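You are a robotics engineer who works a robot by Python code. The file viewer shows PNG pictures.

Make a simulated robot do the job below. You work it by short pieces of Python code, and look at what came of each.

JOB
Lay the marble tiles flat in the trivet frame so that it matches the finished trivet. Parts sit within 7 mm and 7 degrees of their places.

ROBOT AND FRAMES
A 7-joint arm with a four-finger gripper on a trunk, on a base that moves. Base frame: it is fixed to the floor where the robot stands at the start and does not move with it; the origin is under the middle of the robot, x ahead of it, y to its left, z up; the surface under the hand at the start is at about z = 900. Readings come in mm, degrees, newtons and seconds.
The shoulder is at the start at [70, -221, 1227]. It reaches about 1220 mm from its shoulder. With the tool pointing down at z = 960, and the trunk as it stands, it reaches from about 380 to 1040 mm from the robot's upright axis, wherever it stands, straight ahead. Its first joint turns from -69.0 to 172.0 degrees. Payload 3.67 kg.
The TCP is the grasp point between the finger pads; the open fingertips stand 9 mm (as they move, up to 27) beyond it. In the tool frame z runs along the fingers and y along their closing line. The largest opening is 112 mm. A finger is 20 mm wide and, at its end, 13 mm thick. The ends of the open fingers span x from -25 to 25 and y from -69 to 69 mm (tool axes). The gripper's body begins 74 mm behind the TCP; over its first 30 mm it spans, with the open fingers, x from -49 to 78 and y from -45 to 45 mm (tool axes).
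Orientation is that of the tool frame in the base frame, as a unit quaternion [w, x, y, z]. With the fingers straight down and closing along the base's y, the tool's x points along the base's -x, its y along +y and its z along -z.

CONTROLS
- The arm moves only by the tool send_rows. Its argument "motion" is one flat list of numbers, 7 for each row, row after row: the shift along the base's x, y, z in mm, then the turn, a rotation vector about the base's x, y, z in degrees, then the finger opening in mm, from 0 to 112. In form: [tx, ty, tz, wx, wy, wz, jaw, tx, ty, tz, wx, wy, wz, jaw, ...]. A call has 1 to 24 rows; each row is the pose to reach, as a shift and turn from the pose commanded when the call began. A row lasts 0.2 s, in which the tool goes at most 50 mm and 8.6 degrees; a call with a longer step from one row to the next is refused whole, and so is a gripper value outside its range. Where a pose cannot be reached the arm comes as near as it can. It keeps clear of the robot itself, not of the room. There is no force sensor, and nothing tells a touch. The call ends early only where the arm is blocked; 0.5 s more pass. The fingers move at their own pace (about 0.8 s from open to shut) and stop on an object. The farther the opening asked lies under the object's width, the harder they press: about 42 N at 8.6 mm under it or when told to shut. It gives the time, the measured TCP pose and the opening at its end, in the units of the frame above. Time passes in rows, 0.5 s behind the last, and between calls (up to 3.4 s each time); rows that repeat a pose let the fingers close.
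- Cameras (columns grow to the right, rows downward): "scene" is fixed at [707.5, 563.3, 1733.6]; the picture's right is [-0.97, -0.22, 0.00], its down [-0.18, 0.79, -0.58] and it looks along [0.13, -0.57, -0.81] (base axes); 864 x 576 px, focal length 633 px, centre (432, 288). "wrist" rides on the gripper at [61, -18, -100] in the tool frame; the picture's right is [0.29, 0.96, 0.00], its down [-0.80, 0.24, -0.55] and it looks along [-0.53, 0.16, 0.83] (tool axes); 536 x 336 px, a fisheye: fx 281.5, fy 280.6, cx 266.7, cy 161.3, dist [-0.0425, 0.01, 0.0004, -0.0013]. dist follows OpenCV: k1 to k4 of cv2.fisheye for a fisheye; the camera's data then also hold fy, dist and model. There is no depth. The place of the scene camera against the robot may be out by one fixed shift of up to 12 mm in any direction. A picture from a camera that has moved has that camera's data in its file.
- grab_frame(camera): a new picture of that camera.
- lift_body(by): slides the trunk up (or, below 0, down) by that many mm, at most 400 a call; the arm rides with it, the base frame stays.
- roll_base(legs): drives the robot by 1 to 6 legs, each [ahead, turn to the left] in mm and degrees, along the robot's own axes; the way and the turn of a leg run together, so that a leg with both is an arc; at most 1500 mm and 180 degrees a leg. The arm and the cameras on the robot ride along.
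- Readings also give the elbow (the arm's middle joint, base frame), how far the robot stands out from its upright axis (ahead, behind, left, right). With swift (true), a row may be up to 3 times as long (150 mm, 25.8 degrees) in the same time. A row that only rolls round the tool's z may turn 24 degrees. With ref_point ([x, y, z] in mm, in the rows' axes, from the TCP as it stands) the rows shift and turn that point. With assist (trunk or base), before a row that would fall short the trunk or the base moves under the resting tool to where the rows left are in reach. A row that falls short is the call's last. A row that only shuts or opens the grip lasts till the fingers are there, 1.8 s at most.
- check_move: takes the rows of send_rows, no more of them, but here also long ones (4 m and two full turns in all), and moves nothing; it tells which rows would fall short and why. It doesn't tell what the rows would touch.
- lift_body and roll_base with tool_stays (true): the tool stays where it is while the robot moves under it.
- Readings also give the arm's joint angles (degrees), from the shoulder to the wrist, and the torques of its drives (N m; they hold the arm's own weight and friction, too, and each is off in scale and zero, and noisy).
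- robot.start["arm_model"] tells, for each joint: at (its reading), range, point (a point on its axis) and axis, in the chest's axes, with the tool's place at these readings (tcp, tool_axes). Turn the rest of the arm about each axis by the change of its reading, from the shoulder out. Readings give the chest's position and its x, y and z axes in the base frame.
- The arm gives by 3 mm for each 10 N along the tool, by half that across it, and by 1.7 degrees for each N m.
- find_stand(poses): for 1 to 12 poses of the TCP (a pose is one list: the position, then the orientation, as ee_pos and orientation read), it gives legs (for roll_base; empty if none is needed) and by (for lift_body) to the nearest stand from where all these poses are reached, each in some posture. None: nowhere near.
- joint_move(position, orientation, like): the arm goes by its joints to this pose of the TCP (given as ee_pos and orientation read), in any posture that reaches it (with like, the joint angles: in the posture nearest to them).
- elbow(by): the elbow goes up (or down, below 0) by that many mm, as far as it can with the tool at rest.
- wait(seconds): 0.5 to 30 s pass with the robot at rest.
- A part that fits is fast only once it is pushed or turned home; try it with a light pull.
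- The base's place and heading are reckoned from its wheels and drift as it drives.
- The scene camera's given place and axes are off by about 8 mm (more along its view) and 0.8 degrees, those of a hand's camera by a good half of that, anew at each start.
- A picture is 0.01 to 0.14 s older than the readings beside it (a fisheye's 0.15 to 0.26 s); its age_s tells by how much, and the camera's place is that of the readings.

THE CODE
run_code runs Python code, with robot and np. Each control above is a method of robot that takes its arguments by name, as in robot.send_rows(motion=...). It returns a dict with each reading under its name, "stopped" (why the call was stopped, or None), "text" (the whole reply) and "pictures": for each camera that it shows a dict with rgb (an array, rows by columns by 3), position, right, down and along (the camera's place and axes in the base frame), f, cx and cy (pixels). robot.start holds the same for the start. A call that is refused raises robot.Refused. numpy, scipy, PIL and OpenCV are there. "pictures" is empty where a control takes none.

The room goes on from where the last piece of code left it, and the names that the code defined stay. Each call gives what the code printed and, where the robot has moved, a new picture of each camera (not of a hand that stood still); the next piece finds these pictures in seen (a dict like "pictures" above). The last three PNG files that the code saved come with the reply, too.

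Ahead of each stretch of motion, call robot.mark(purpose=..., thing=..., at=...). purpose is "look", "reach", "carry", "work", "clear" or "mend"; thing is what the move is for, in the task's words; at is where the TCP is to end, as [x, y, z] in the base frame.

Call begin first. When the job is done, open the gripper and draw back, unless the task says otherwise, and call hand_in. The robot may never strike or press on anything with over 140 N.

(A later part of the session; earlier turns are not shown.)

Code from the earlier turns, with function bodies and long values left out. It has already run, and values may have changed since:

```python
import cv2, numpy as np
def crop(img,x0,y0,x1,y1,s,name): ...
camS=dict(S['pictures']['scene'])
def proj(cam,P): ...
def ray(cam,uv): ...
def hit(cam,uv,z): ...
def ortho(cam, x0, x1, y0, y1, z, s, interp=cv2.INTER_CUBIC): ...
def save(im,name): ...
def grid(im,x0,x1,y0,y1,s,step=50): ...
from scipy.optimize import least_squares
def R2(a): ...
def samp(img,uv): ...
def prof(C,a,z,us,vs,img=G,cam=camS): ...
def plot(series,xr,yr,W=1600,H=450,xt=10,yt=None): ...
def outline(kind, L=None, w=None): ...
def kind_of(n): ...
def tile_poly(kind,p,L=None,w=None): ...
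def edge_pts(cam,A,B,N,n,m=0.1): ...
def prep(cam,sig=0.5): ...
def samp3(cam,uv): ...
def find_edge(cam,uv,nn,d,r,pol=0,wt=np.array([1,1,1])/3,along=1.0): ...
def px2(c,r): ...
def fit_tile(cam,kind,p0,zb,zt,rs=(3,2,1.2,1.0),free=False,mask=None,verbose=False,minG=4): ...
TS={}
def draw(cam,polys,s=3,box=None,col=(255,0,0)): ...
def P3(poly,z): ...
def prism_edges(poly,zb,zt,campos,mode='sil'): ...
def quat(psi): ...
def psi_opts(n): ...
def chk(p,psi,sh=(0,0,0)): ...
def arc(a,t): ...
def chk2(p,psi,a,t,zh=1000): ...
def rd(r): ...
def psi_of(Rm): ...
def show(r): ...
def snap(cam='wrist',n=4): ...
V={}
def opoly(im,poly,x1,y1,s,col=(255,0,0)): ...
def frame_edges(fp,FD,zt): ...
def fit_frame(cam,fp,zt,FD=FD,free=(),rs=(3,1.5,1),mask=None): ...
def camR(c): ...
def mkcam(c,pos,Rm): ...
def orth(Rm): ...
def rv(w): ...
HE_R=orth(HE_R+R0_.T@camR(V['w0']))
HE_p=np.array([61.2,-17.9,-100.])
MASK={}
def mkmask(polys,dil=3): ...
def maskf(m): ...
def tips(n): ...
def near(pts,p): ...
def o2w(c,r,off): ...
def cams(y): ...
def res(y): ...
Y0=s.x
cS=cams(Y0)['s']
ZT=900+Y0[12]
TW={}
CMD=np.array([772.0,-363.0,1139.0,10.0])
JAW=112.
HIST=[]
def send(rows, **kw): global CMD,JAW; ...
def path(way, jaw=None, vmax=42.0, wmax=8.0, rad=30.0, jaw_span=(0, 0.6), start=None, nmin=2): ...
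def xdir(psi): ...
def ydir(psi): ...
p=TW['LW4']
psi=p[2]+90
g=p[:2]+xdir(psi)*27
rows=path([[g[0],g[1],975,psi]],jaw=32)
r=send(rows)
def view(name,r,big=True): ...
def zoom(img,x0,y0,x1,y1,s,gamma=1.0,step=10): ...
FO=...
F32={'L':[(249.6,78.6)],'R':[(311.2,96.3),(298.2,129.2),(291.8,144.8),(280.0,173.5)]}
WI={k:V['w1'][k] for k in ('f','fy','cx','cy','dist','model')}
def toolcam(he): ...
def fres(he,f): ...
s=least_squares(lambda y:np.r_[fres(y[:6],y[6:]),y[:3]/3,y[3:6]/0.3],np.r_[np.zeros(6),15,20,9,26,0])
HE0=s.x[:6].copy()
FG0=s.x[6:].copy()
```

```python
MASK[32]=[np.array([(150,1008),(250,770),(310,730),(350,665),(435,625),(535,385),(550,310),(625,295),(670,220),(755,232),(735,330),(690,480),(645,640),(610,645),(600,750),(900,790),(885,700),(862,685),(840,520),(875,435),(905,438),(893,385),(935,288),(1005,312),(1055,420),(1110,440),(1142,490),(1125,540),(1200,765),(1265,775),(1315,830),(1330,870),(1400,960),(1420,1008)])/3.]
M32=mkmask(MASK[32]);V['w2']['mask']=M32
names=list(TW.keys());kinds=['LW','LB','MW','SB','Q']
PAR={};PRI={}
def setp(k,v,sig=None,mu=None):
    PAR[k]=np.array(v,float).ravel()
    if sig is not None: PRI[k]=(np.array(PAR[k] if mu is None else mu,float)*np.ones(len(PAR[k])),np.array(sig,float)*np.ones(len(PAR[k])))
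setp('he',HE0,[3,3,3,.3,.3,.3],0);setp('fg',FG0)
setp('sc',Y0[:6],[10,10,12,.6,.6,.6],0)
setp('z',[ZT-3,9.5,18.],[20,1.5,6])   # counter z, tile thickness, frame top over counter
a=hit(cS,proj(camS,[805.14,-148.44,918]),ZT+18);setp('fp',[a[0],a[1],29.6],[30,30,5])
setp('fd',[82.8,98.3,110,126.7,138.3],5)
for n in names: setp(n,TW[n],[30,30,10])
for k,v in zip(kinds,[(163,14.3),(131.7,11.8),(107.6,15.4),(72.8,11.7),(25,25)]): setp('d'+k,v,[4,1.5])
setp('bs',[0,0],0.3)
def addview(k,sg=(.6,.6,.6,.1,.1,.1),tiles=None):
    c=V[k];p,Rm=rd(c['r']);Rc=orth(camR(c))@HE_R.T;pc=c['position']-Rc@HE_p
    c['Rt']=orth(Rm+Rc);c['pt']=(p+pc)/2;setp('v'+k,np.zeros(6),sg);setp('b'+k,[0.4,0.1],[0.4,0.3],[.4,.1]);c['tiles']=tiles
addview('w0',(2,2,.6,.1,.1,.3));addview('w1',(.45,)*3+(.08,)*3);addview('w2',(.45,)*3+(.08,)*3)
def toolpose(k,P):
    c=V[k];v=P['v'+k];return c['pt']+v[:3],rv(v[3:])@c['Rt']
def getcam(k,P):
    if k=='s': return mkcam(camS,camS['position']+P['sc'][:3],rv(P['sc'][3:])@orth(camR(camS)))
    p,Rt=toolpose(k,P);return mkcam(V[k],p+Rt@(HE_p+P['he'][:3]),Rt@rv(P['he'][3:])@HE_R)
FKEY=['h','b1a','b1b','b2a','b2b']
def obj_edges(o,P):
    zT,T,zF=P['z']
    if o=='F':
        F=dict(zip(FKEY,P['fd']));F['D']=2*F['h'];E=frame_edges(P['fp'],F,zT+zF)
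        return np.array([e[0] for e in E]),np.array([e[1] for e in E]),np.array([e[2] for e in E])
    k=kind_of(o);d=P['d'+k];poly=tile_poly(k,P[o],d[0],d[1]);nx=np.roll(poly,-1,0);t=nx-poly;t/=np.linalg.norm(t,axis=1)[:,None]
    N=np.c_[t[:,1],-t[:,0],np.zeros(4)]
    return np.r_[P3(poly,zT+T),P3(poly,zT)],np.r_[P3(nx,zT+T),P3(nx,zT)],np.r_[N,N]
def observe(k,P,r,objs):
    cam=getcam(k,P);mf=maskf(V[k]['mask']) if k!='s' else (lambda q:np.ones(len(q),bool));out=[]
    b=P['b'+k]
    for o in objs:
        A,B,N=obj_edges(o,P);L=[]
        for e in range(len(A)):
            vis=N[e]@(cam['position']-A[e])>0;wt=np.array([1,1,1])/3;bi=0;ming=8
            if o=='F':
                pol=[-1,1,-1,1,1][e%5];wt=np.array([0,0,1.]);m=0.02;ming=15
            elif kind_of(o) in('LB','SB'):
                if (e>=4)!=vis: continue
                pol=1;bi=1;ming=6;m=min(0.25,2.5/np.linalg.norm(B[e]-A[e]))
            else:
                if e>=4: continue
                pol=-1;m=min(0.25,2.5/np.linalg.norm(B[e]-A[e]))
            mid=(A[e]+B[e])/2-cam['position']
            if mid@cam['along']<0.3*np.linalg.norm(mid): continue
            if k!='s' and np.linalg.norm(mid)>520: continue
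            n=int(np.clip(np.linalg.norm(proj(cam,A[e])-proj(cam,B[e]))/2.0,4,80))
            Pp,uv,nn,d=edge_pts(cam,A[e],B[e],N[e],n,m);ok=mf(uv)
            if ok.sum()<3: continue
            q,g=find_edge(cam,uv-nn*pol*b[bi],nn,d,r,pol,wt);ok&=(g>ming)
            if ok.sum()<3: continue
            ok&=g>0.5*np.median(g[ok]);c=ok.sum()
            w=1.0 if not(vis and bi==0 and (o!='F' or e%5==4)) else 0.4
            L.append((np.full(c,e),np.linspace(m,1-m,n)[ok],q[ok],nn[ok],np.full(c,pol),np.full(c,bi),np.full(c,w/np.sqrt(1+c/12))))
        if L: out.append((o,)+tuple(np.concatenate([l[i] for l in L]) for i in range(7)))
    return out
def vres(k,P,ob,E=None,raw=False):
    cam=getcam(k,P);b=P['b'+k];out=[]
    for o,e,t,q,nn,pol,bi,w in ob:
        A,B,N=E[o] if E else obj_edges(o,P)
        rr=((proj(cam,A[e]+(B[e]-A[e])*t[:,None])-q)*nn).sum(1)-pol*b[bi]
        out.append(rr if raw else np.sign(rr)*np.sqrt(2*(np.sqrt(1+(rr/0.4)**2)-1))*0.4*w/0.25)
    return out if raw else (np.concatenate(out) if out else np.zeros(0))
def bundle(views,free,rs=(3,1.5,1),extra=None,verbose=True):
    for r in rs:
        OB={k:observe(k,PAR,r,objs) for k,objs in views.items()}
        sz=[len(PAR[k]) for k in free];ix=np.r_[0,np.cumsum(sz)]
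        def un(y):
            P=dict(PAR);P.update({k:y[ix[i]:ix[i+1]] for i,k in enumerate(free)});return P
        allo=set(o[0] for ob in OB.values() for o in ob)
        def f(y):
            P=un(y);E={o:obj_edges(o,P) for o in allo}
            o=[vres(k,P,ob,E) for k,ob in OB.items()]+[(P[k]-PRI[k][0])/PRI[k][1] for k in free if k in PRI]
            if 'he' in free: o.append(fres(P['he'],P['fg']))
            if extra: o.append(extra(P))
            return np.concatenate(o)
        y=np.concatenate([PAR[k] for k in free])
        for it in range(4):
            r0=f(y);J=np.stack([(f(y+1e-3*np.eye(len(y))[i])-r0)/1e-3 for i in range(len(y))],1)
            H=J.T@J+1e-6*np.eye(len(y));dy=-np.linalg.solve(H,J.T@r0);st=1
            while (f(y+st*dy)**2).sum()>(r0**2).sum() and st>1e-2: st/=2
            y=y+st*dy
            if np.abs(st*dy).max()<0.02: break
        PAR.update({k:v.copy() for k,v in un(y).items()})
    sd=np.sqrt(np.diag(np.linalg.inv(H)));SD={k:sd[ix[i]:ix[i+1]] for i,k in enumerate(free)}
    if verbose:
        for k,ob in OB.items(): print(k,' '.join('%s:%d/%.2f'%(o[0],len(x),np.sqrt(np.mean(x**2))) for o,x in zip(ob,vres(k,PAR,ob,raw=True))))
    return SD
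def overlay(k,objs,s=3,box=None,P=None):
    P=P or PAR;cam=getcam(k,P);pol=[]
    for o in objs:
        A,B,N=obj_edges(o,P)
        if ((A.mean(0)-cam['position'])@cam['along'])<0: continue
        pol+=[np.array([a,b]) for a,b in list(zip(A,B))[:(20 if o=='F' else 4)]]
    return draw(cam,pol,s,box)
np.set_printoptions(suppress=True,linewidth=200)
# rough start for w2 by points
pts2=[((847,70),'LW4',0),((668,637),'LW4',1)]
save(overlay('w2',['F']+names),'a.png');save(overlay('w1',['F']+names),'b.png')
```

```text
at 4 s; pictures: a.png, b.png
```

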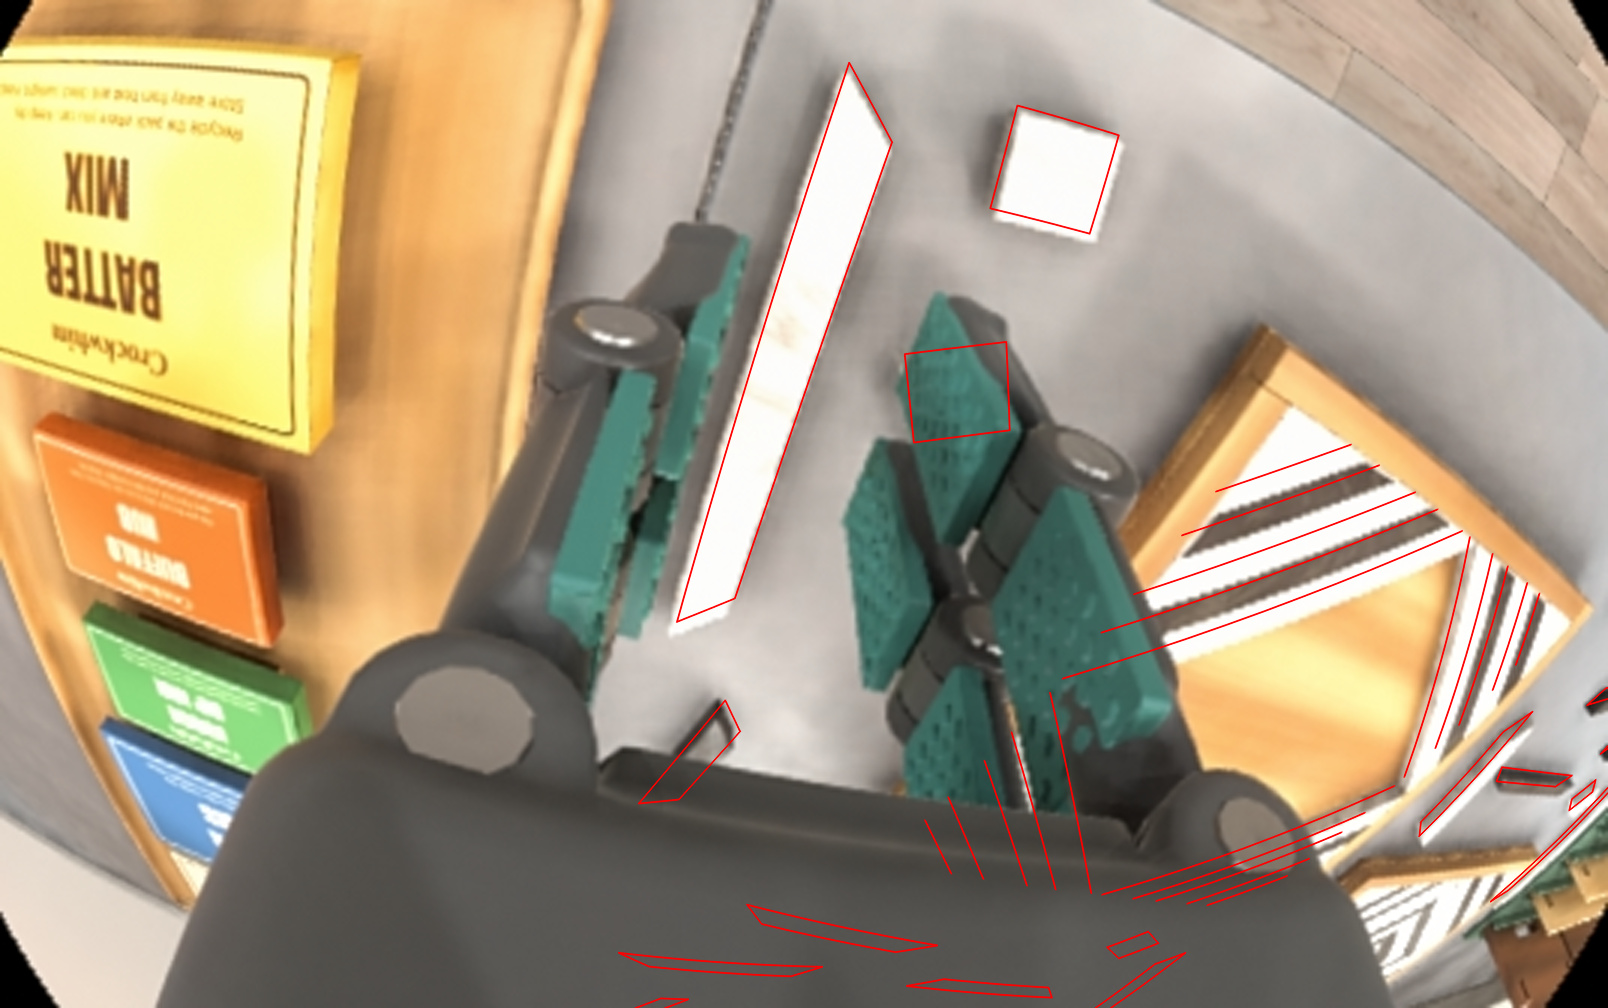

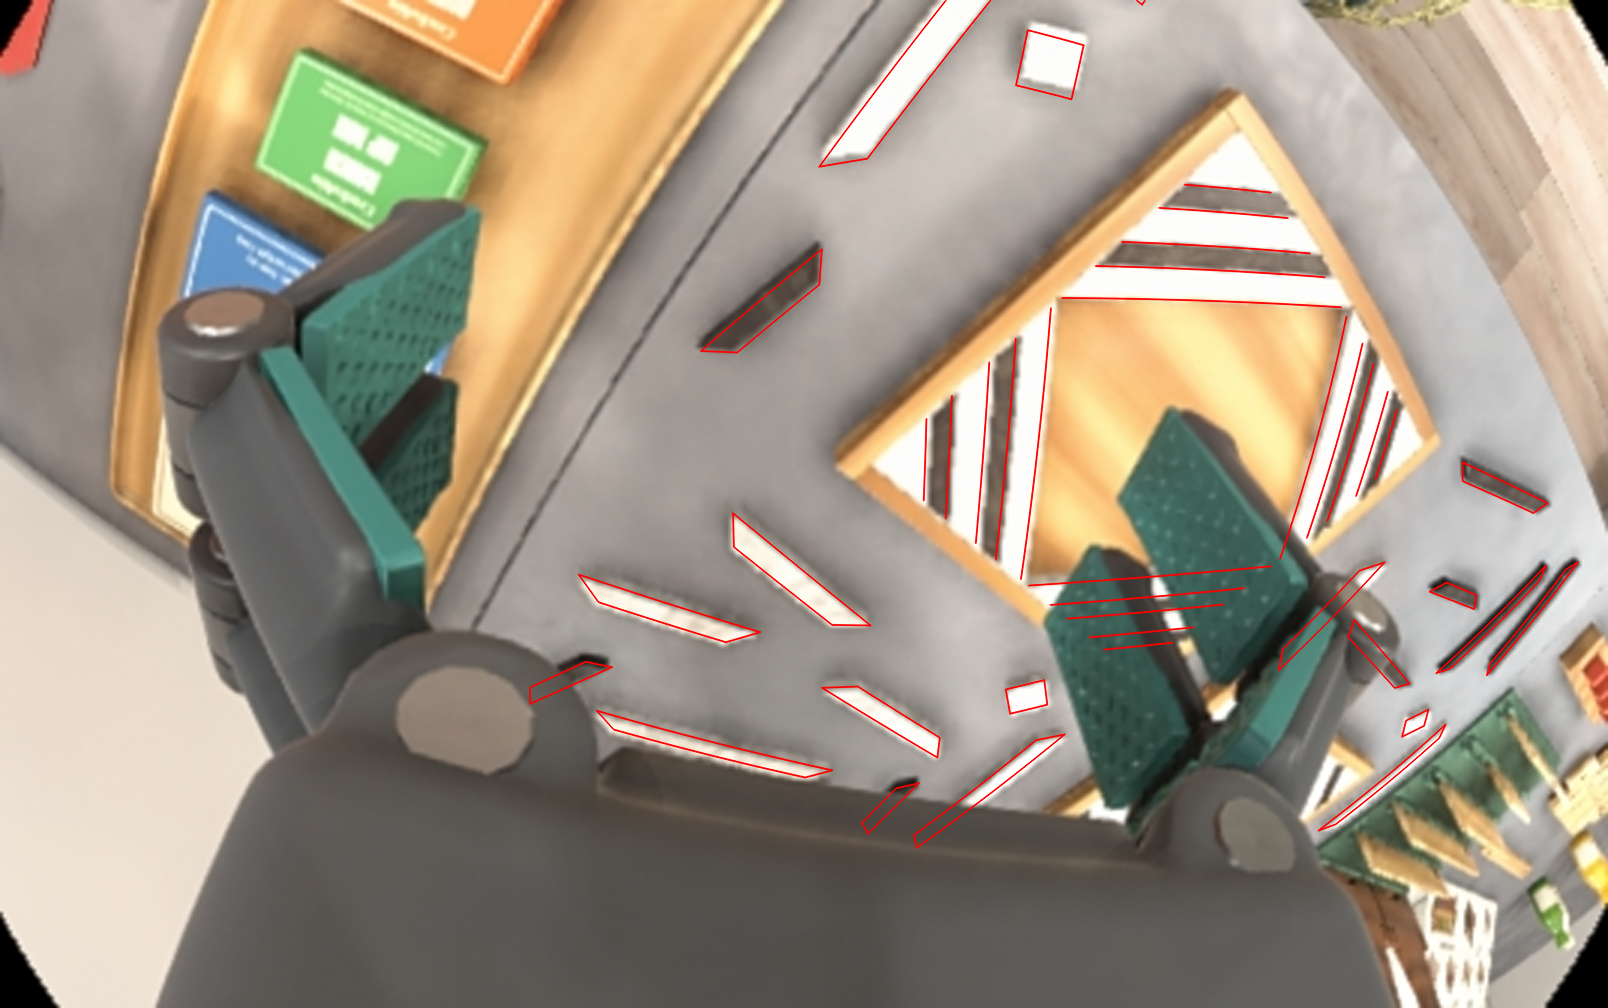

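```python
PAR['sc'][2]-=3
views={'s':['F']+names,'w0':['F','LW4','Q3','Q4','SB4'],'w1':['F','LW4','Q3','SB4','MW2','MW3','MW4','Q2'],'w2':['F','LW4','Q4']}
free=['he','fg','sc','z','fp','fd']+names+['d'+k for k in kinds]+['bs']+[a+k for k in('w0','w1','w2') for a in 'vb']
import time;t0=time.time()
SD=bundle(views,free,rs=(6,4,2,1.2));print(time.time()-t0)
for k in free: print(k,np.round(PAR[k],2),'+-',np.round(SD[k],2))
save(overlay('w2',['F']+names),'a.png');save(overlay('w1',['F']+names),'b.png')
```

```text
s F:478/0.17 LW1:123/0.19 LW2:87/0.11 LW3:60/0.27 LW4:85/0.15 LB1:85/0.12 LB2:98/0.09 LB3:104/0.12 LB4:84/0.23 MW1:70/0.09 MW2:53/0.09 MW3:39/0.22 MW4:48/0.10 SB1:47/0.19 SB2:40/0.12 SB3:32/0.10 SB4:37/0.14 Q1:34/0.17 Q2:19/0.15 Q3:16/0.16 Q4:21/0.18
w0 LW4:97/0.14 Q3:26/0.16 Q4:15/0.17 SB4:32/0.12
w1 F:414/0.23 LW4:67/0.33 Q3:36/0.12 SB4:56/0.11 MW2:5/0.29 MW3:60/0.14 MW4:61/0.13
w2 F:355/0.17 LW4:185/0.24 Q4:69/0.17
28.839082956314087
he [ 3.72 -1.89 -5.43 -0.07  0.07 -0.05] +- [0.27 0.22 0.62 0.07 0.07 0.07]
fg [14.93 19.95  9.12 26.71 -0.02] +- [0.08 0.14 0.49 0.58 0.15]
sc [  3.19  -4.86 -20.94   0.34   0.12  -0.11] +- [1.93 3.02 2.18 0.08 0.06 0.1 ]
z [896.71   9.69  18.1 ] +- [1.07 0.28 0.31]
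fp [ 802.71 -129.6    29.7 ] +- [0.7  0.85 0.11]
fd [ 80.83  96.24 107.8  124.07 135.59] +- [0.28 0.3  0.34 0.38 0.42]
LW1 [964.8  336.55 -94.35] +- [1.5  2.26 0.16]
LW2 [1092.    -60.73   83.93] +- [1.51 1.29 0.26]
LW3 [1123.68 -250.46 -174.37] +- [1.53 1.08 0.26]
LW4 [ 691.02 -338.68  -97.79] +- [0.46 0.36 0.11]
LB1 [859.94 157.96 169.79] +- [1.08 1.73 0.18]
LB2 [783.32 260.65 -99.08] +- [1.14 1.98 0.17]
LB3 [760.1  312.02  95.12] +- [1.2  2.12 0.16]
LB4 [ 703.28  137.5  -168.14] +- [0.91 1.63 0.19]
MW1 [849.09  64.94  86.87] +- [1.02 1.45 0.37]
MW2 [1045.31 -162.48  -16.  ] +- [1.32 1.1  0.35]
MW3 [1024.07 -320.92 -175.8 ] +- [1.25 0.75 0.34]
MW4 [ 969.29 -268.14  160.21] +- [1.1  0.72 0.32]
SB1 [784.13 180.18   8.11] +- [1.01 1.77 0.33]
SB2 [1133.28 -114.49   90.78] +- [1.61 1.21 0.51]
SB3 [1108.83 -359.06   58.6 ] +- [1.55 0.84 0.56]
SB4 [ 837.8  -346.98 -111.84] +- [0.73 0.43 0.25]
Q1 [896.02 285.92  49.3 ] +- [1.3  2.09 0.93]
Q2 [991.77 -95.17  44.07] +- [1.2  1.13 1.48]
Q3 [ 682.95 -294.73   19.29] +- [0.46 0.43 0.63]
Q4 [ 624.97 -285.77   -0.42] +- [0.43 0.46 0.42]
dLW [160.14  14.34] +- [0.61 0.16]
dLB [130.25  11.98] +- [0.78 0.28]
dMW [105.11  14.99] +- [0.67 0.26]
dSB [71.92 11.57] +- [0.88 0.36]
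dQ [24.04 24.31] +- [0.18 0.17]
bs [0.03 0.12] +- [0.04 0.11]
vw0 [ 1.2   1.31  0.45  0.05 -0.09  0.16] +- [0.81 0.81 0.53 0.09 0.09 0.1 ]
bw0 [0.15 0.22] +- [0.07 0.12]
vw1 [ 0.68  0.05 -0.1   0.03  0.   -0.02] +- [0.38 0.35 0.39 0.06 0.07 0.06]
bw1 [0.14 0.08] +- [0.05 0.14]
vw2 [-0.7  -0.05 -0.11 -0.02  0.05  0.02] +- [0.37 0.35 0.4  0.06 0.07 0.06]
bw2 [0.13 0.1 ] +- [0.06 0.3 ]
at 4 s; pictures: a.png, b.png
```

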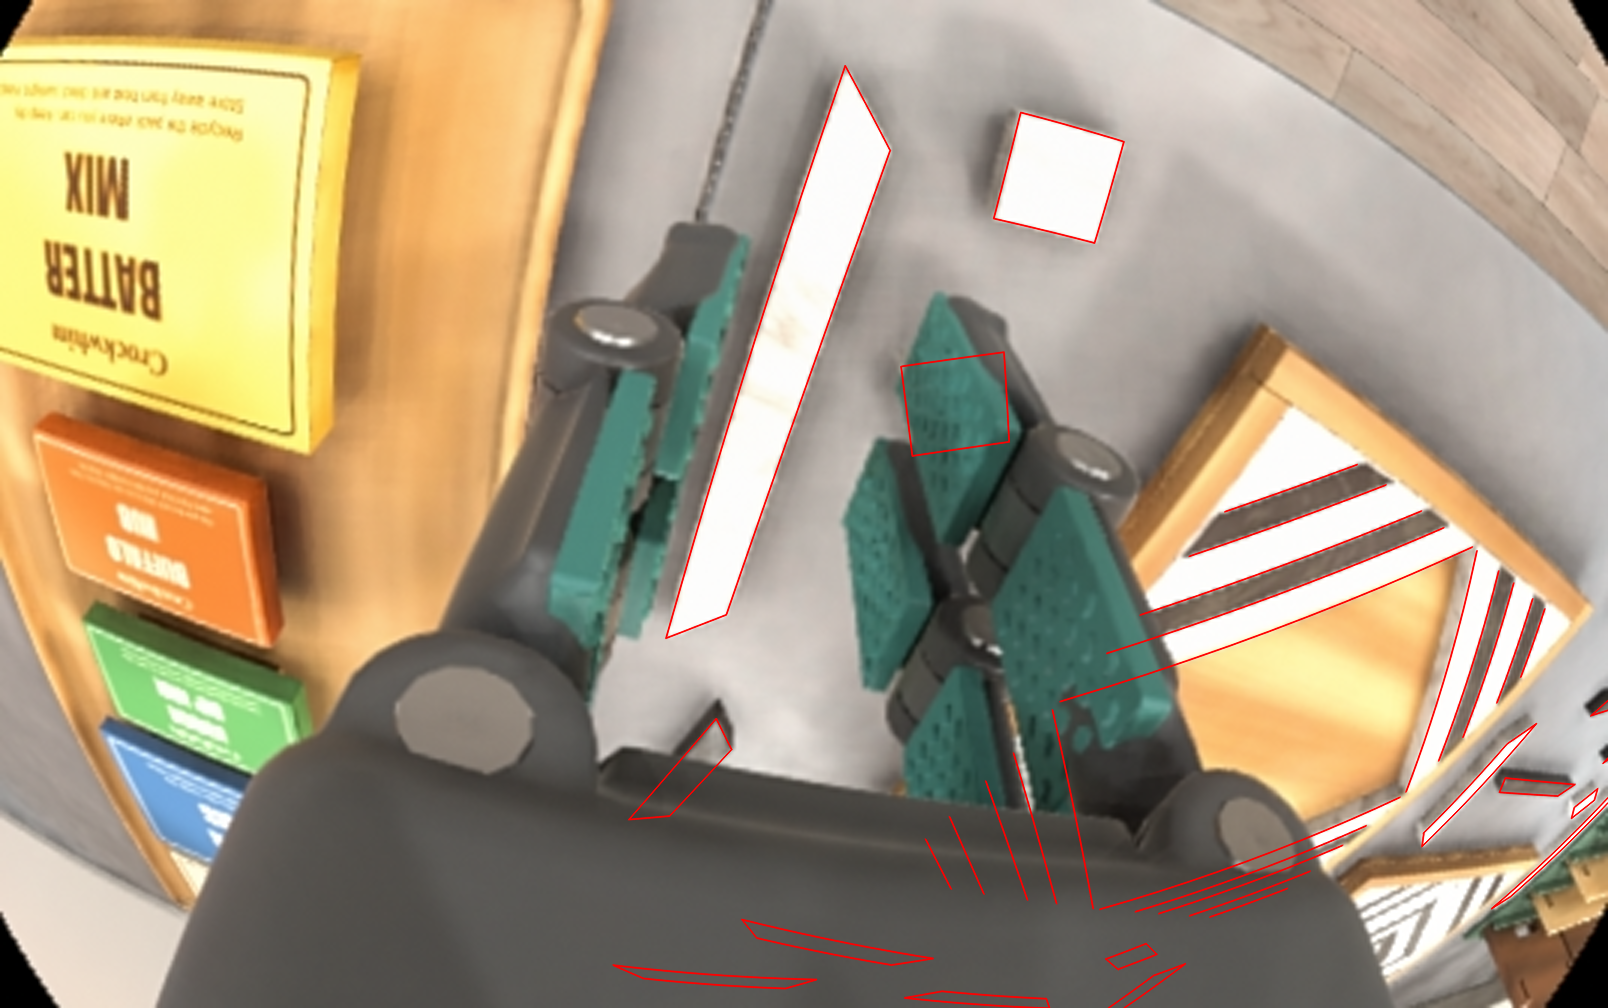

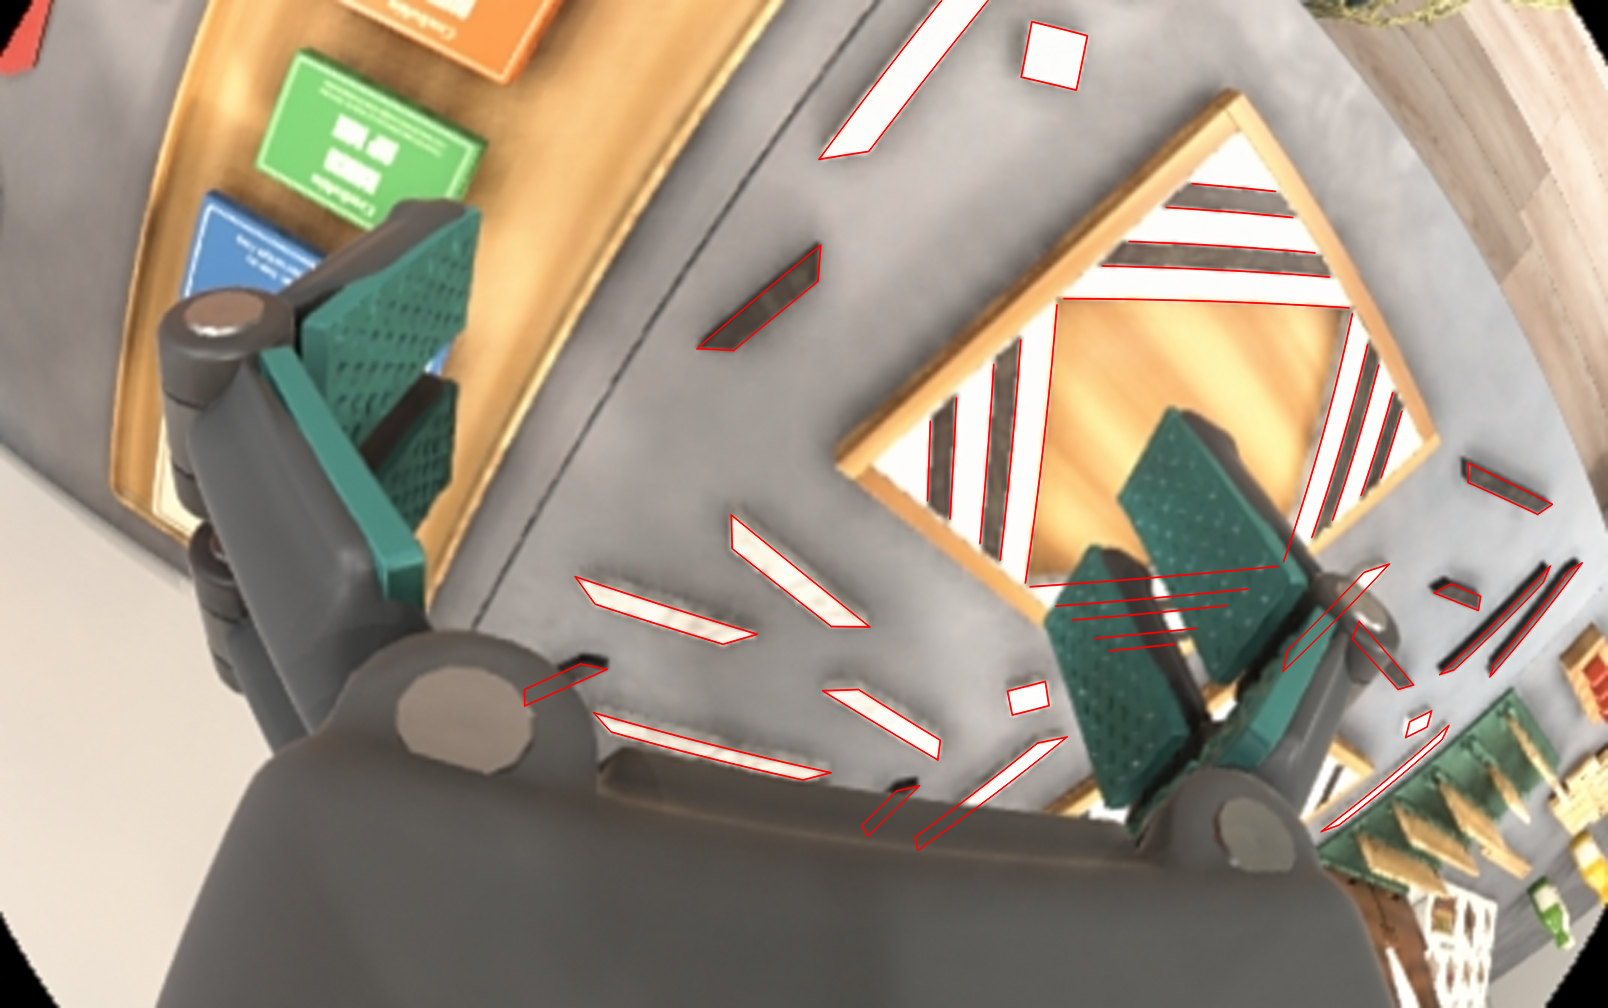

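```python
SD=bundle(views,free,rs=(1.5,1.2,1.0))
def rep(keys):
    for k in keys: print(k,np.round(PAR[k],2),'+-',np.round(SD[k],2) if k in SD else '')
rep(['he','fg','sc','z','fp','fd','LW4']+['d'+k for k in kinds]+['vw0','vw1','vw2'])
V['w1']['cmd']=np.array([772.0,-363.0,1139.0,10.0])
def terr(k):
    p,Rt=toolpose(k,PAR);c=V[k]['cmd'];return np.r_[p-c[:3],(psi_of(Rt)-c[3]+180)%360-180,np.degrees(Rt[:2,2])]
for k in('w1','w2'): print(k,np.round(terr(k),2),np.round(V[k]['pt']-rd(V[k]['r'])[0],2))
```

```text
s F:512/0.16 LW1:123/0.18 LW2:87/0.11 LW3:63/0.28 LW4:86/0.15 LB1:86/0.12 LB2:98/0.09 LB3:104/0.12 LB4:84/0.23 MW1:70/0.09 MW2:53/0.09 MW3:40/0.13 MW4:48/0.10 SB1:46/0.18 SB2:40/0.12 SB3:32/0.10 SB4:37/0.14 Q1:34/0.17 Q2:19/0.15 Q3:16/0.16 Q4:21/0.18
w0 LW4:97/0.14 Q3:26/0.16 Q4:15/0.17 SB4:32/0.12
w1 F:423/0.23 LW4:68/0.33 Q3:36/0.12 SB4:56/0.12 MW2:5/0.33 MW3:60/0.14 MW4:61/0.13
w2 F:361/0.17 LW4:185/0.24 Q4:69/0.17
he [ 3.73 -1.89 -5.42 -0.07  0.06 -0.05] +- [0.27 0.22 0.62 0.07 0.07 0.07]
fg [14.94 19.95  9.12 26.71 -0.02] +- [0.08 0.14 0.49 0.58 0.15]
sc [  3.18  -4.84 -21.01   0.34   0.12  -0.11] +- [1.93 3.02 2.18 0.08 0.06 0.1 ]
z [896.7    9.7   18.11] +- [1.07 0.28 0.31]
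fp [ 802.72 -129.58   29.71] +- [0.7  0.85 0.11]
fd [ 80.85  96.24 107.79 124.08 135.59] +- [0.27 0.3  0.34 0.38 0.42]
LW4 [ 691.04 -338.68  -97.78] +- [0.46 0.36 0.11]
dLW [160.16  14.34] +- [0.6  0.15]
dLB [130.24  11.97] +- [0.78 0.28]
dMW [105.12  14.99] +- [0.67 0.26]
dSB [71.89 11.54] +- [0.88 0.36]
dQ [24.04 24.31] +- [0.18 0.17]
vw0 [ 1.2   1.31  0.44  0.05 -0.09  0.16] +- [0.81 0.81 0.53 0.09 0.09 0.1 ]
vw1 [ 0.68  0.05 -0.1   0.04  0.   -0.02] +- [0.38 0.35 0.39 0.06 0.07 0.06]
vw2 [-0.69 -0.04 -0.11 -0.02  0.04  0.02] +- [0.37 0.35 0.4  0.06 0.07 0.06]
w1 [ 0.89 -0.18  0.35 -0.08  0.01 -0.03] [-0.09 -0.13 -0.15]
w2 [-1.27 -1.64 -1.62  0.01 -0.    0.1 ] [0.07 0.39 0.49]
at 4 s; pictures: none, as the robot has not moved
```

```python
TIP=26.9
def wrap(a): return (a+180)%360-180
e=terr('w2');p=PAR['LW4'];psi=p[2]+90;g=p[:2]+xdir(psi)*27
zg=PAR['z'][0]+5.2+TIP
tgt=np.array([g[0],g[1],zg,psi])-e[:4]
rows=path([[tgt[0],tgt[1],tgt[2]+22,tgt[3]],tgt],jaw=22,vmax=16,rad=8,jaw_span=(0,0.4));print(np.round(rows,1))
r=send(rows)
view('w3',r);V['s3']=snap('scene')
crop(np.clip(V['s3']['rgb'],0,255).astype(np.uint8),490,90,630,200,9,'a.png')
```

```text
[[ 666.1 -333.4  970.4   -7.5   27. ]
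 [ 665.7 -333.4  956.7   -7.7   22. ]
 [ 665.6 -333.4  942.9   -7.8   22. ]
 [ 665.6 -333.4  933.5   -7.8   22. ]
 [ 665.6 -333.4  930.4   -7.8   22. ]]
t 4.9 cmd [ 665.56 -333.38  930.42   -7.79] err [ 2.64  0.68  5.08 -0.  ] tilt [0.02 0.34] w 22.3 stop None
   J [147.3, 15.8, -24.0, 135.7, 7.1, -8.3, -17.7] tq [22.47, -7.92, -0.83, -2.41, -0.69, -0.11, 0.08] chest z 1227.5
at 5 s; pictures: scene, wrist, w.png, a.png
```

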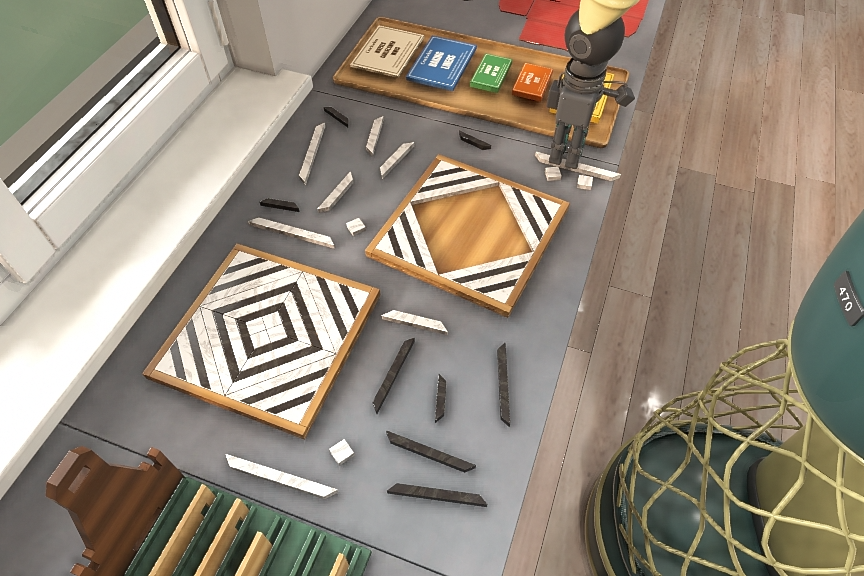

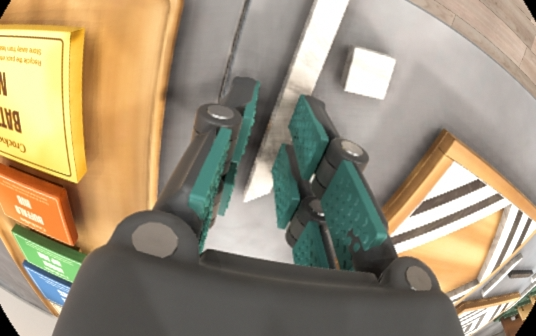

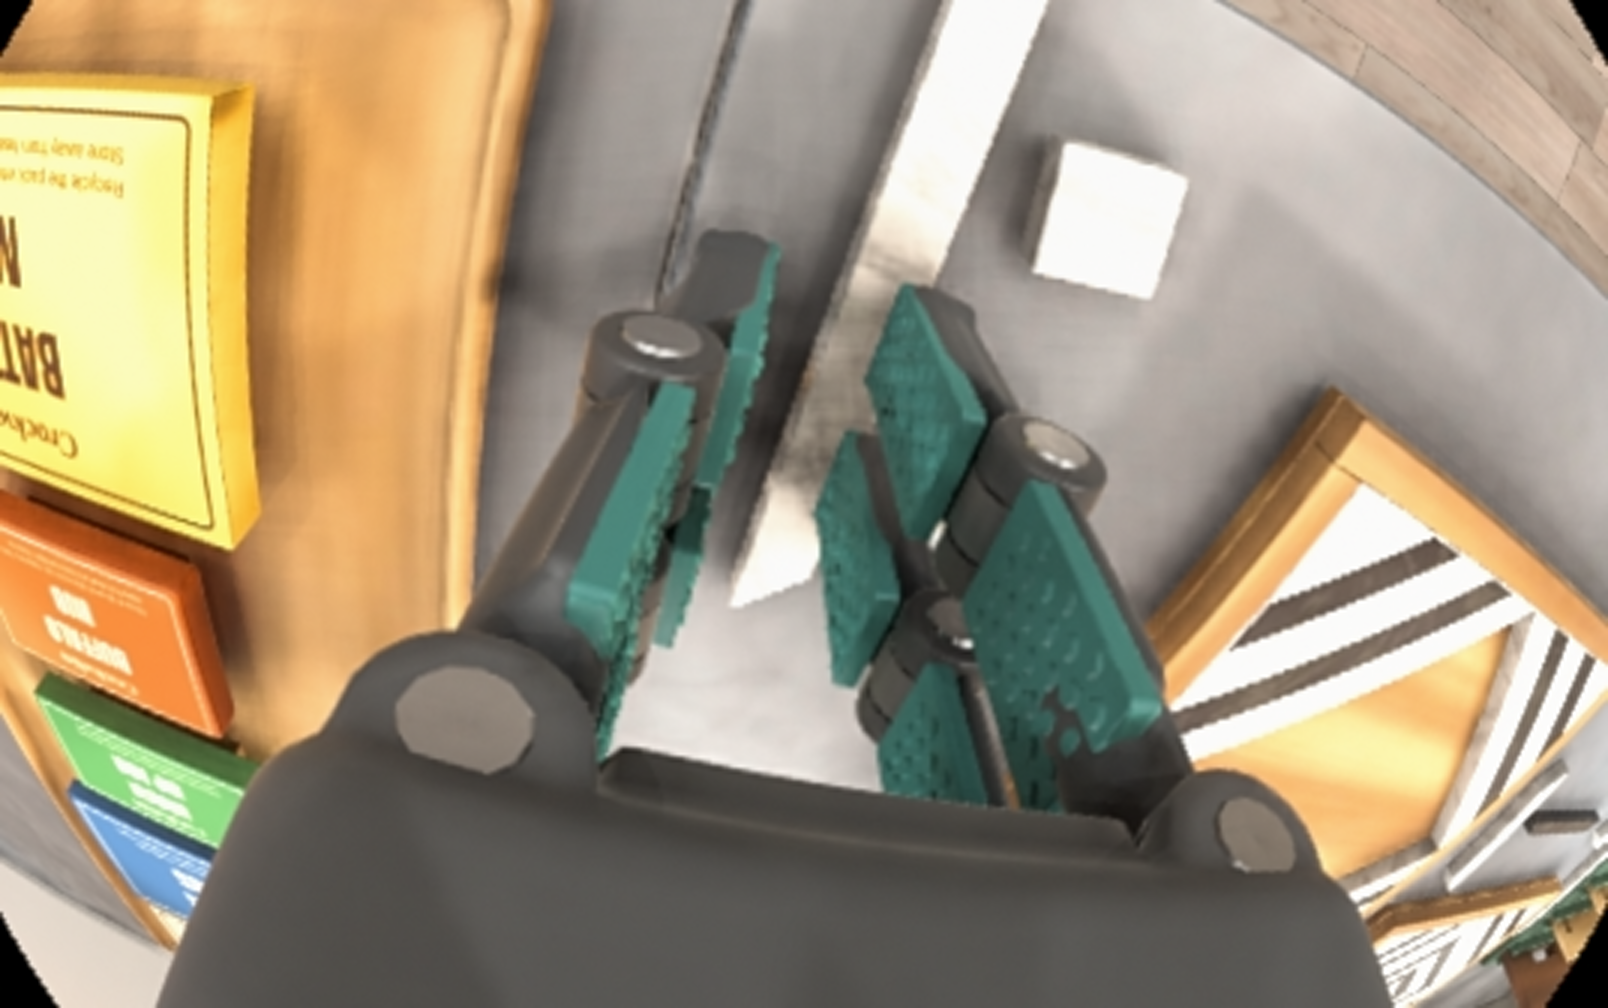

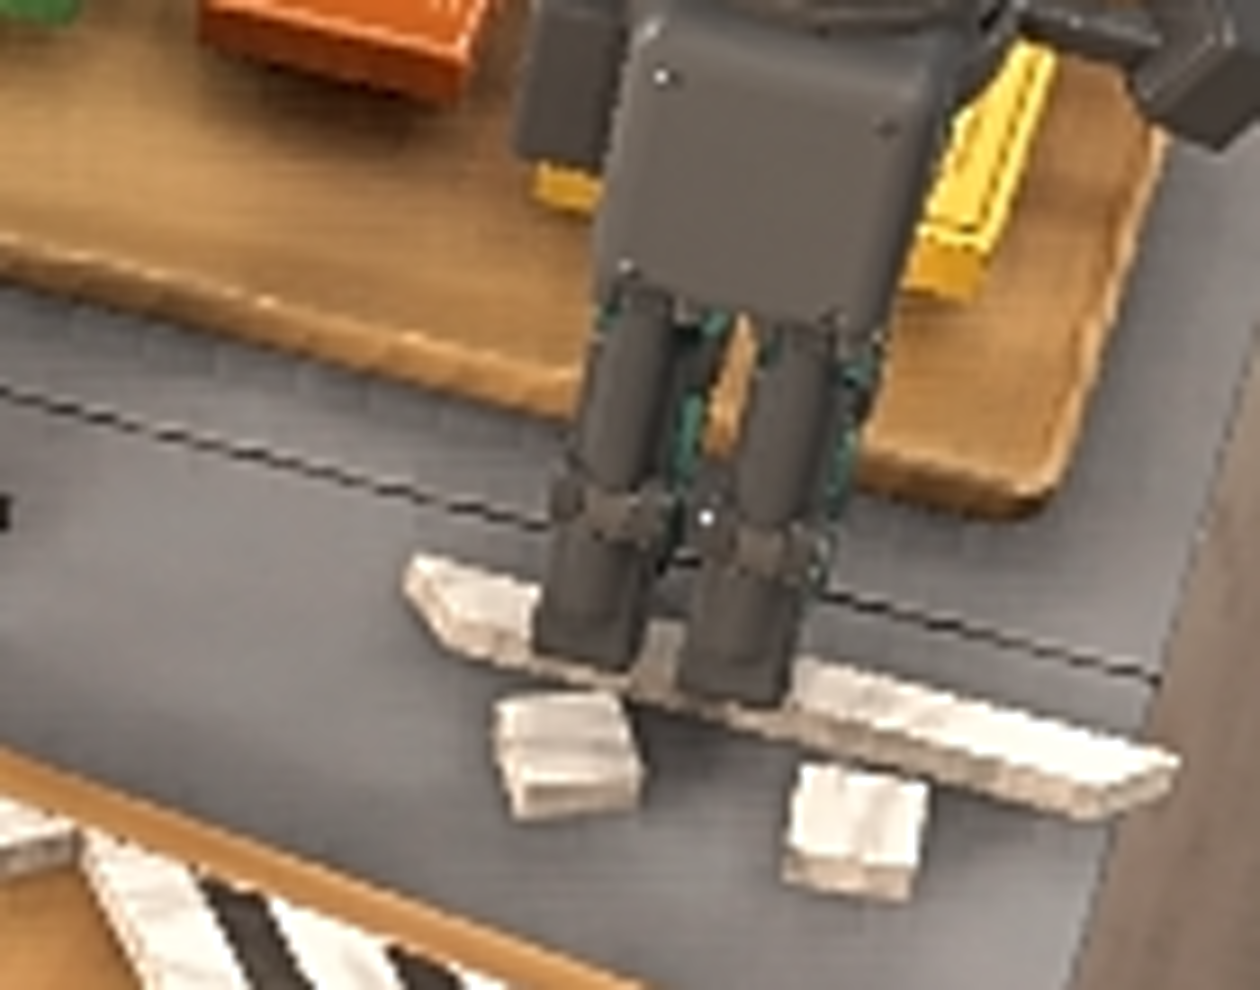

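```python
print(HIST[-2][2]['text']);print(HIST[-1][2]['text'])
MASK[22]=[np.array([(150,1008),(250,770),(310,730),(350,665),(455,625),(580,395),(590,320),(660,300),(700,225),(785,243),(770,360),(715,500),(680,648),(640,680),(608,752),(880,785),(855,700),(832,685),(812,515),(845,428),(872,432),(860,380),(903,280),(975,305),(1015,412),(1075,425),(1110,470),(1095,520),(1200,765),(1265,775),(1315,830),(1330,870),(1400,960),(1420,1008)])/3.]
M22=mkmask(MASK[22]);V['w3']['mask']=M22
addview('w3',(.45,)*3+(.08,)*3)
names.append('LW14');setp('LW14',PAR['LW4']+[-49,14,0],[30,30,10])
V['s3']['mask']=None
x,e,c=fit_tile(mkcam(V['s3'],getcam('s',PAR)['position'],camR(getcam('s',PAR))),'LW',PAR['LW14'],906.4,906.4,rs=(3,2,1),mask=lambda q:(q[:,0]<548)|(q[:,0]>581));print(x,e,c)
PAR['LW14']=x[:3].copy()
views['w3']=['F','Q4','LW14']
SD=bundle({'w3':views['w3']},['vw3','bw3','LW14'],rs=(6,3,1.5))
free+=['vw3','bw3','LW14']
SD=bundle(views,free,rs=(1.5,1))
rep(['he','fg','sc','z','fp','fd','LW4','LW14','Q3','Q4']+['d'+k for k in kinds]+['vw1','vw2','vw3'])
for k in('w1','w2','w3'): print(k,np.round(terr(k),2),toolpose(k,PAR)[0])
save(overlay('w3',['F','Q4','LW14','Q3']),'a.png')
```

```text
t: 3.6
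ee_pos: [665.6, -335.4, 973.0]
orientation: [0.001, 0.065, 0.998, 0.001]
gripper_width: 31.9
joint angles: [151.8, 13.0, -25.6, 136.4, 6.9, -13.0, -17.9]
joint torques: [26.92, -10.67, -1.09, -6.44, -0.31, -0.02, 0.05]
elbow: [533.5, -277.9, 1655.9]
joints allow a turn about the tool's z of: [250.0, -230.0]
trunk travel left (down, up): [-675.0, 165.0]
robot x, y, heading: [142.4, 11.3, 10.1]
stands out: [523.0, 280.0, 300.0, 497.0]
chest position: [142.2, 12.0, 1227.3]
chest axes: [[0.9849, 0.1732, -0.0001], [-0.1732, 0.9849, 0.0004], [0.0001, -0.0003, 1.0]]
t: 4.9
ee_pos: [668.2, -332.7, 935.5]
orientation: [0.0, 0.068, 0.998, 0.003]
gripper_width: 22.3
joint angles: [147.3, 15.8, -24.0, 135.7, 7.1, -8.3, -17.7]
joint torques: [22.47, -7.92, -0.83, -2.41, -0.69, -0.11, 0.08]
elbow: [568.5, -293.8, 1626.5]
joints allow a turn about the tool's z of: [250.0, -230.0]
trunk travel left (down, up): [-675.0, 165.0]
robot x, y, heading: [142.4, 11.3, 10.1]
stands out: [522.0, 280.0, 300.0, 495.0]
chest position: [141.8, 11.9, 1227.5]
chest axes: [[0.9849, 0.1733, 0.0004], [-0.1733, 0.9849, -0.0003], [-0.0005, 0.0003, 1.0]]
[ 643.22941694 -321.49446955  -98.663577    164.           15.           -0.16314035] 0.11689893885904892 [37, 6, 27, 7]
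w3 F:386/0.19 Q4:84/0.32 LW14:83/0.59
s F:512/0.17 LW1:122/0.13 LW2:87/0.09 LW3:63/0.26 LW4:86/0.16 LB1:85/0.12 LB2:98/0.09 LB3:104/0.12 LB4:84/0.23 MW1:70/0.09 MW2:53/0.09 MW3:40/0.13 MW4:48/0.10 SB1:46/0.18 SB2:40/0.12 SB3:32/0.10 SB4:37/0.14 Q1:34/0.20 Q2:18/0.15 Q3:16/0.16 Q4:20/0.18
w0 LW4:98/0.13 Q3:26/0.17 Q4:15/0.17 SB4:32/0.12
w1 F:421/0.24 LW4:69/0.42 Q3:36/0.13 SB4:56/0.12 MW2:5/0.40 MW3:60/0.15 MW4:60/0.13
w2 F:362/0.17 LW4:184/0.36 Q4:69/0.17
w3 F:386/0.19 Q4:84/0.22 LW14:87/0.38
he [ 3.89 -1.72 -5.33 -0.02 -0.01 -0.01] +- [0.26 0.2  0.61 0.06 0.06 0.07]
fg [14.94 19.95  9.11 26.63 -0.04] +- [0.08 0.14 0.49 0.58 0.15]
sc [  4.19  -4.47 -21.36   0.32   0.11  -0.12] +- [1.86 2.58 2.07 0.08 0.06 0.1 ]
z [896.74   9.76  18.06] +- [0.92 0.28 0.31]
fp [ 803.69 -129.36   29.71] +- [0.64 0.71 0.1 ]
fd [ 80.88  96.14 107.89 123.97 135.67] +- [0.23 0.26 0.29 0.32 0.36]
LW4 [ 691.91 -338.27  -97.81] +- [0.42 0.3  0.11]
LW14 [ 644.21 -320.91  -98.7 ] +- [0.48 0.33 0.15]
Q3 [ 683.88 -294.4    19.25] +- [0.42 0.36 0.63]
Q4 [ 625.97 -285.4    -0.33] +- [0.37 0.37 0.29]
dLW [159.51  14.04] +- [0.52 0.12]
dLB [130.21  11.98] +- [0.76 0.27]
dMW [104.66  14.8 ] +- [0.61 0.24]
dSB [71.91 11.56] +- [0.87 0.36]
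dQ [23.81 24.13] +- [0.14 0.13]
vw1 [ 1.2   0.29 -0.25  0.09  0.01 -0.02] +- [0.35 0.33 0.39 0.06 0.06 0.05]
vw2 [ 0.18  0.31 -0.13  0.01  0.08  0.04] +- [0.29 0.28 0.31 0.06 0.06 0.05]
vw3 [-1.41 -0.62  0.2  -0.08 -0.04 -0.03] +- [0.29 0.29 0.34 0.06 0.06 0.05]
w1 [ 1.41  0.06  0.2  -0.08  0.    0.02] [ 773.41081514 -362.93983595 1139.20407247]
w2 [-0.4  -1.29 -1.64  0.03 -0.03  0.13] [ 665.84451331 -334.69463066  973.36484555]
w3 [ 0.64  0.33  4.94 -0.03  0.13  0.26] [ 666.19484715 -333.05271882  935.36257742]
at 5 s; pictures: a.png
```

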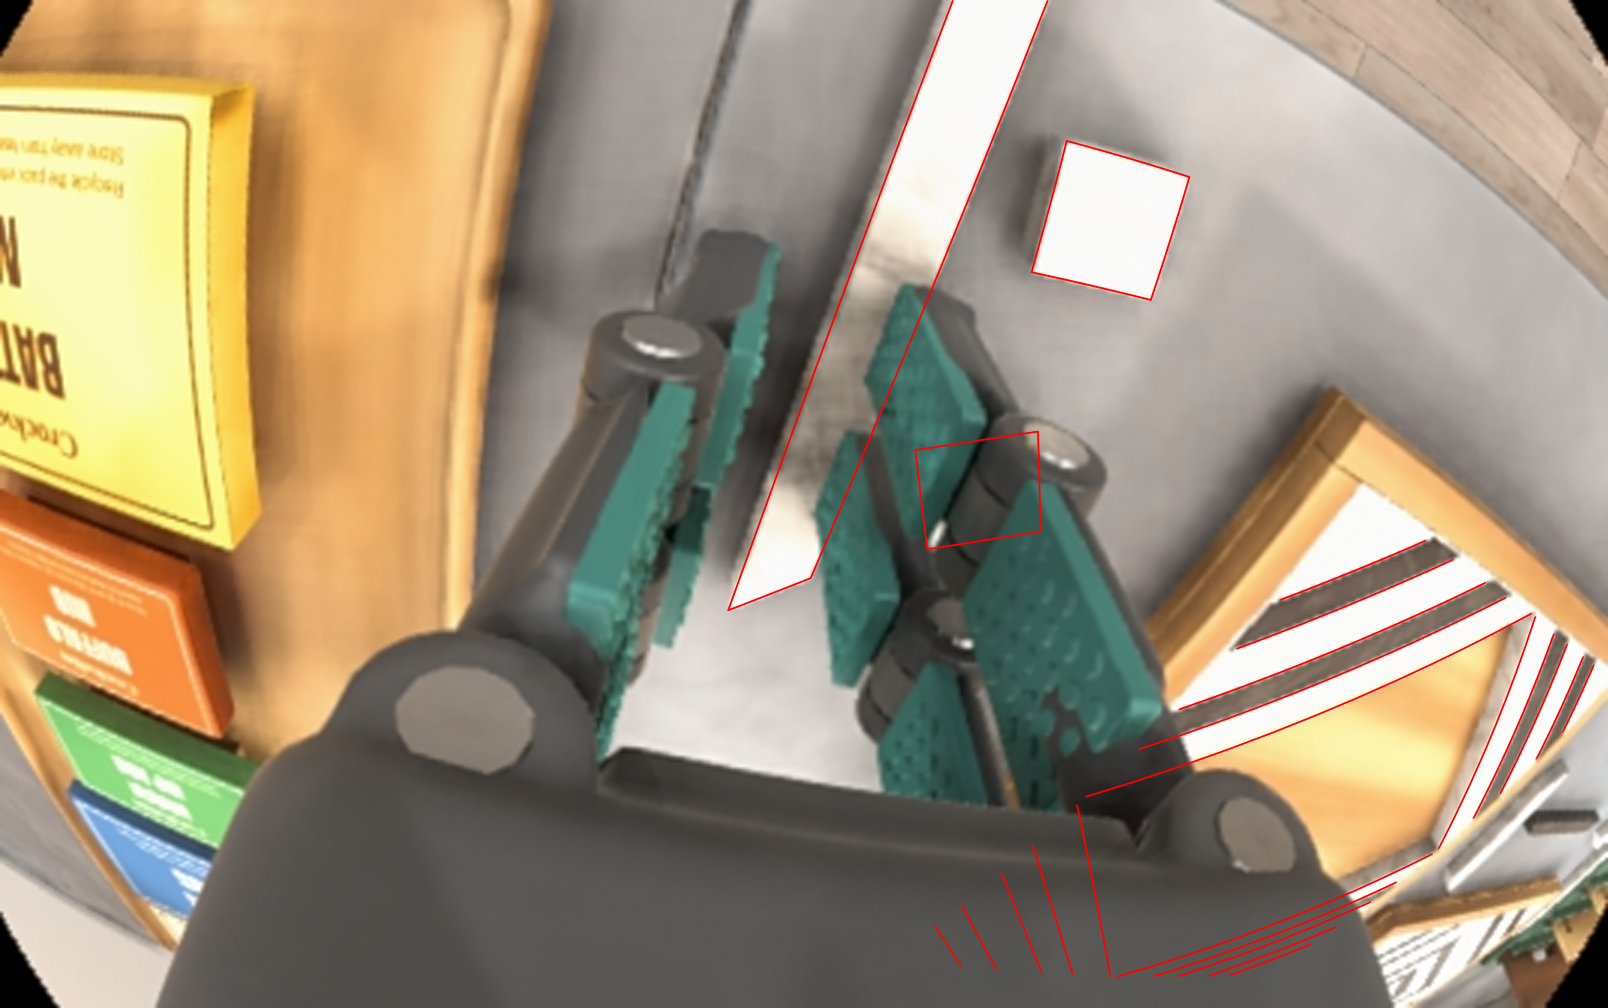

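```python
p=PAR['LW14'].copy();psi=p[2]+90
sh=-13*ydir(psi);p[:2]+=sh
g=p[:2]+xdir(psi)*27
c=CMD.copy()
robot.mark(purpose='mend',thing='long white marble tile',at=[float(g[0]),float(g[1]),955])
rows=[[c[0]+sh[0]*f,c[1]+sh[1]*f,z,c[3],22] for f,z in((0.1,933.5),(0.4,933.8),(0.75,933.8),(1,933.8),(1,935))]
st=rows[-1][:4]
rows+=path([[st[0],st[1],955,st[3]],[g[0],g[1]+1,957,psi]],vmax=25,rad=10,start=st)
print(np.round(rows,1))
r=send(rows)
view('w4',r);V['s4']=snap('scene')
crop(np.clip(V['s4']['rgb'],0,255).astype(np.uint8),490,70,660,200,8,'a.png')
```

```text
[[ 665.4 -334.7  933.5   -7.8   22. ]
 [ 664.8 -338.5  933.8   -7.8   22. ]
 [ 664.1 -343.   933.8   -7.8   22. ]
 [ 663.6 -346.2  933.8   -7.8   22. ]
 [ 663.6 -346.2  935.    -7.8   22. ]
 [ 663.6 -346.2  941.9   -7.8   22. ]
 [ 652.9 -342.3  955.4   -8.    22. ]
 [ 633.3 -335.2  956.3   -8.4   22. ]
 [ 620.  -330.3  956.8   -8.6   22. ]
 [ 615.6 -328.7  957.    -8.7   22. ]]
t 7.3 cmd [ 615.55 -328.68  957.     -8.7 ] err [ 0.55 -0.32 -0.3  -0.25] tilt [0.14 0.33] w 21.3 stop None
   J [152.1, 14.8, -26.7, 142.4, 6.5, -6.3, -17.9] tq [26.48, -10.41, -0.48, -4.79, -0.26, -0.15, 0.25] chest z 1227.4
at 7 s; pictures: scene, wrist, w.png, a.png
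```

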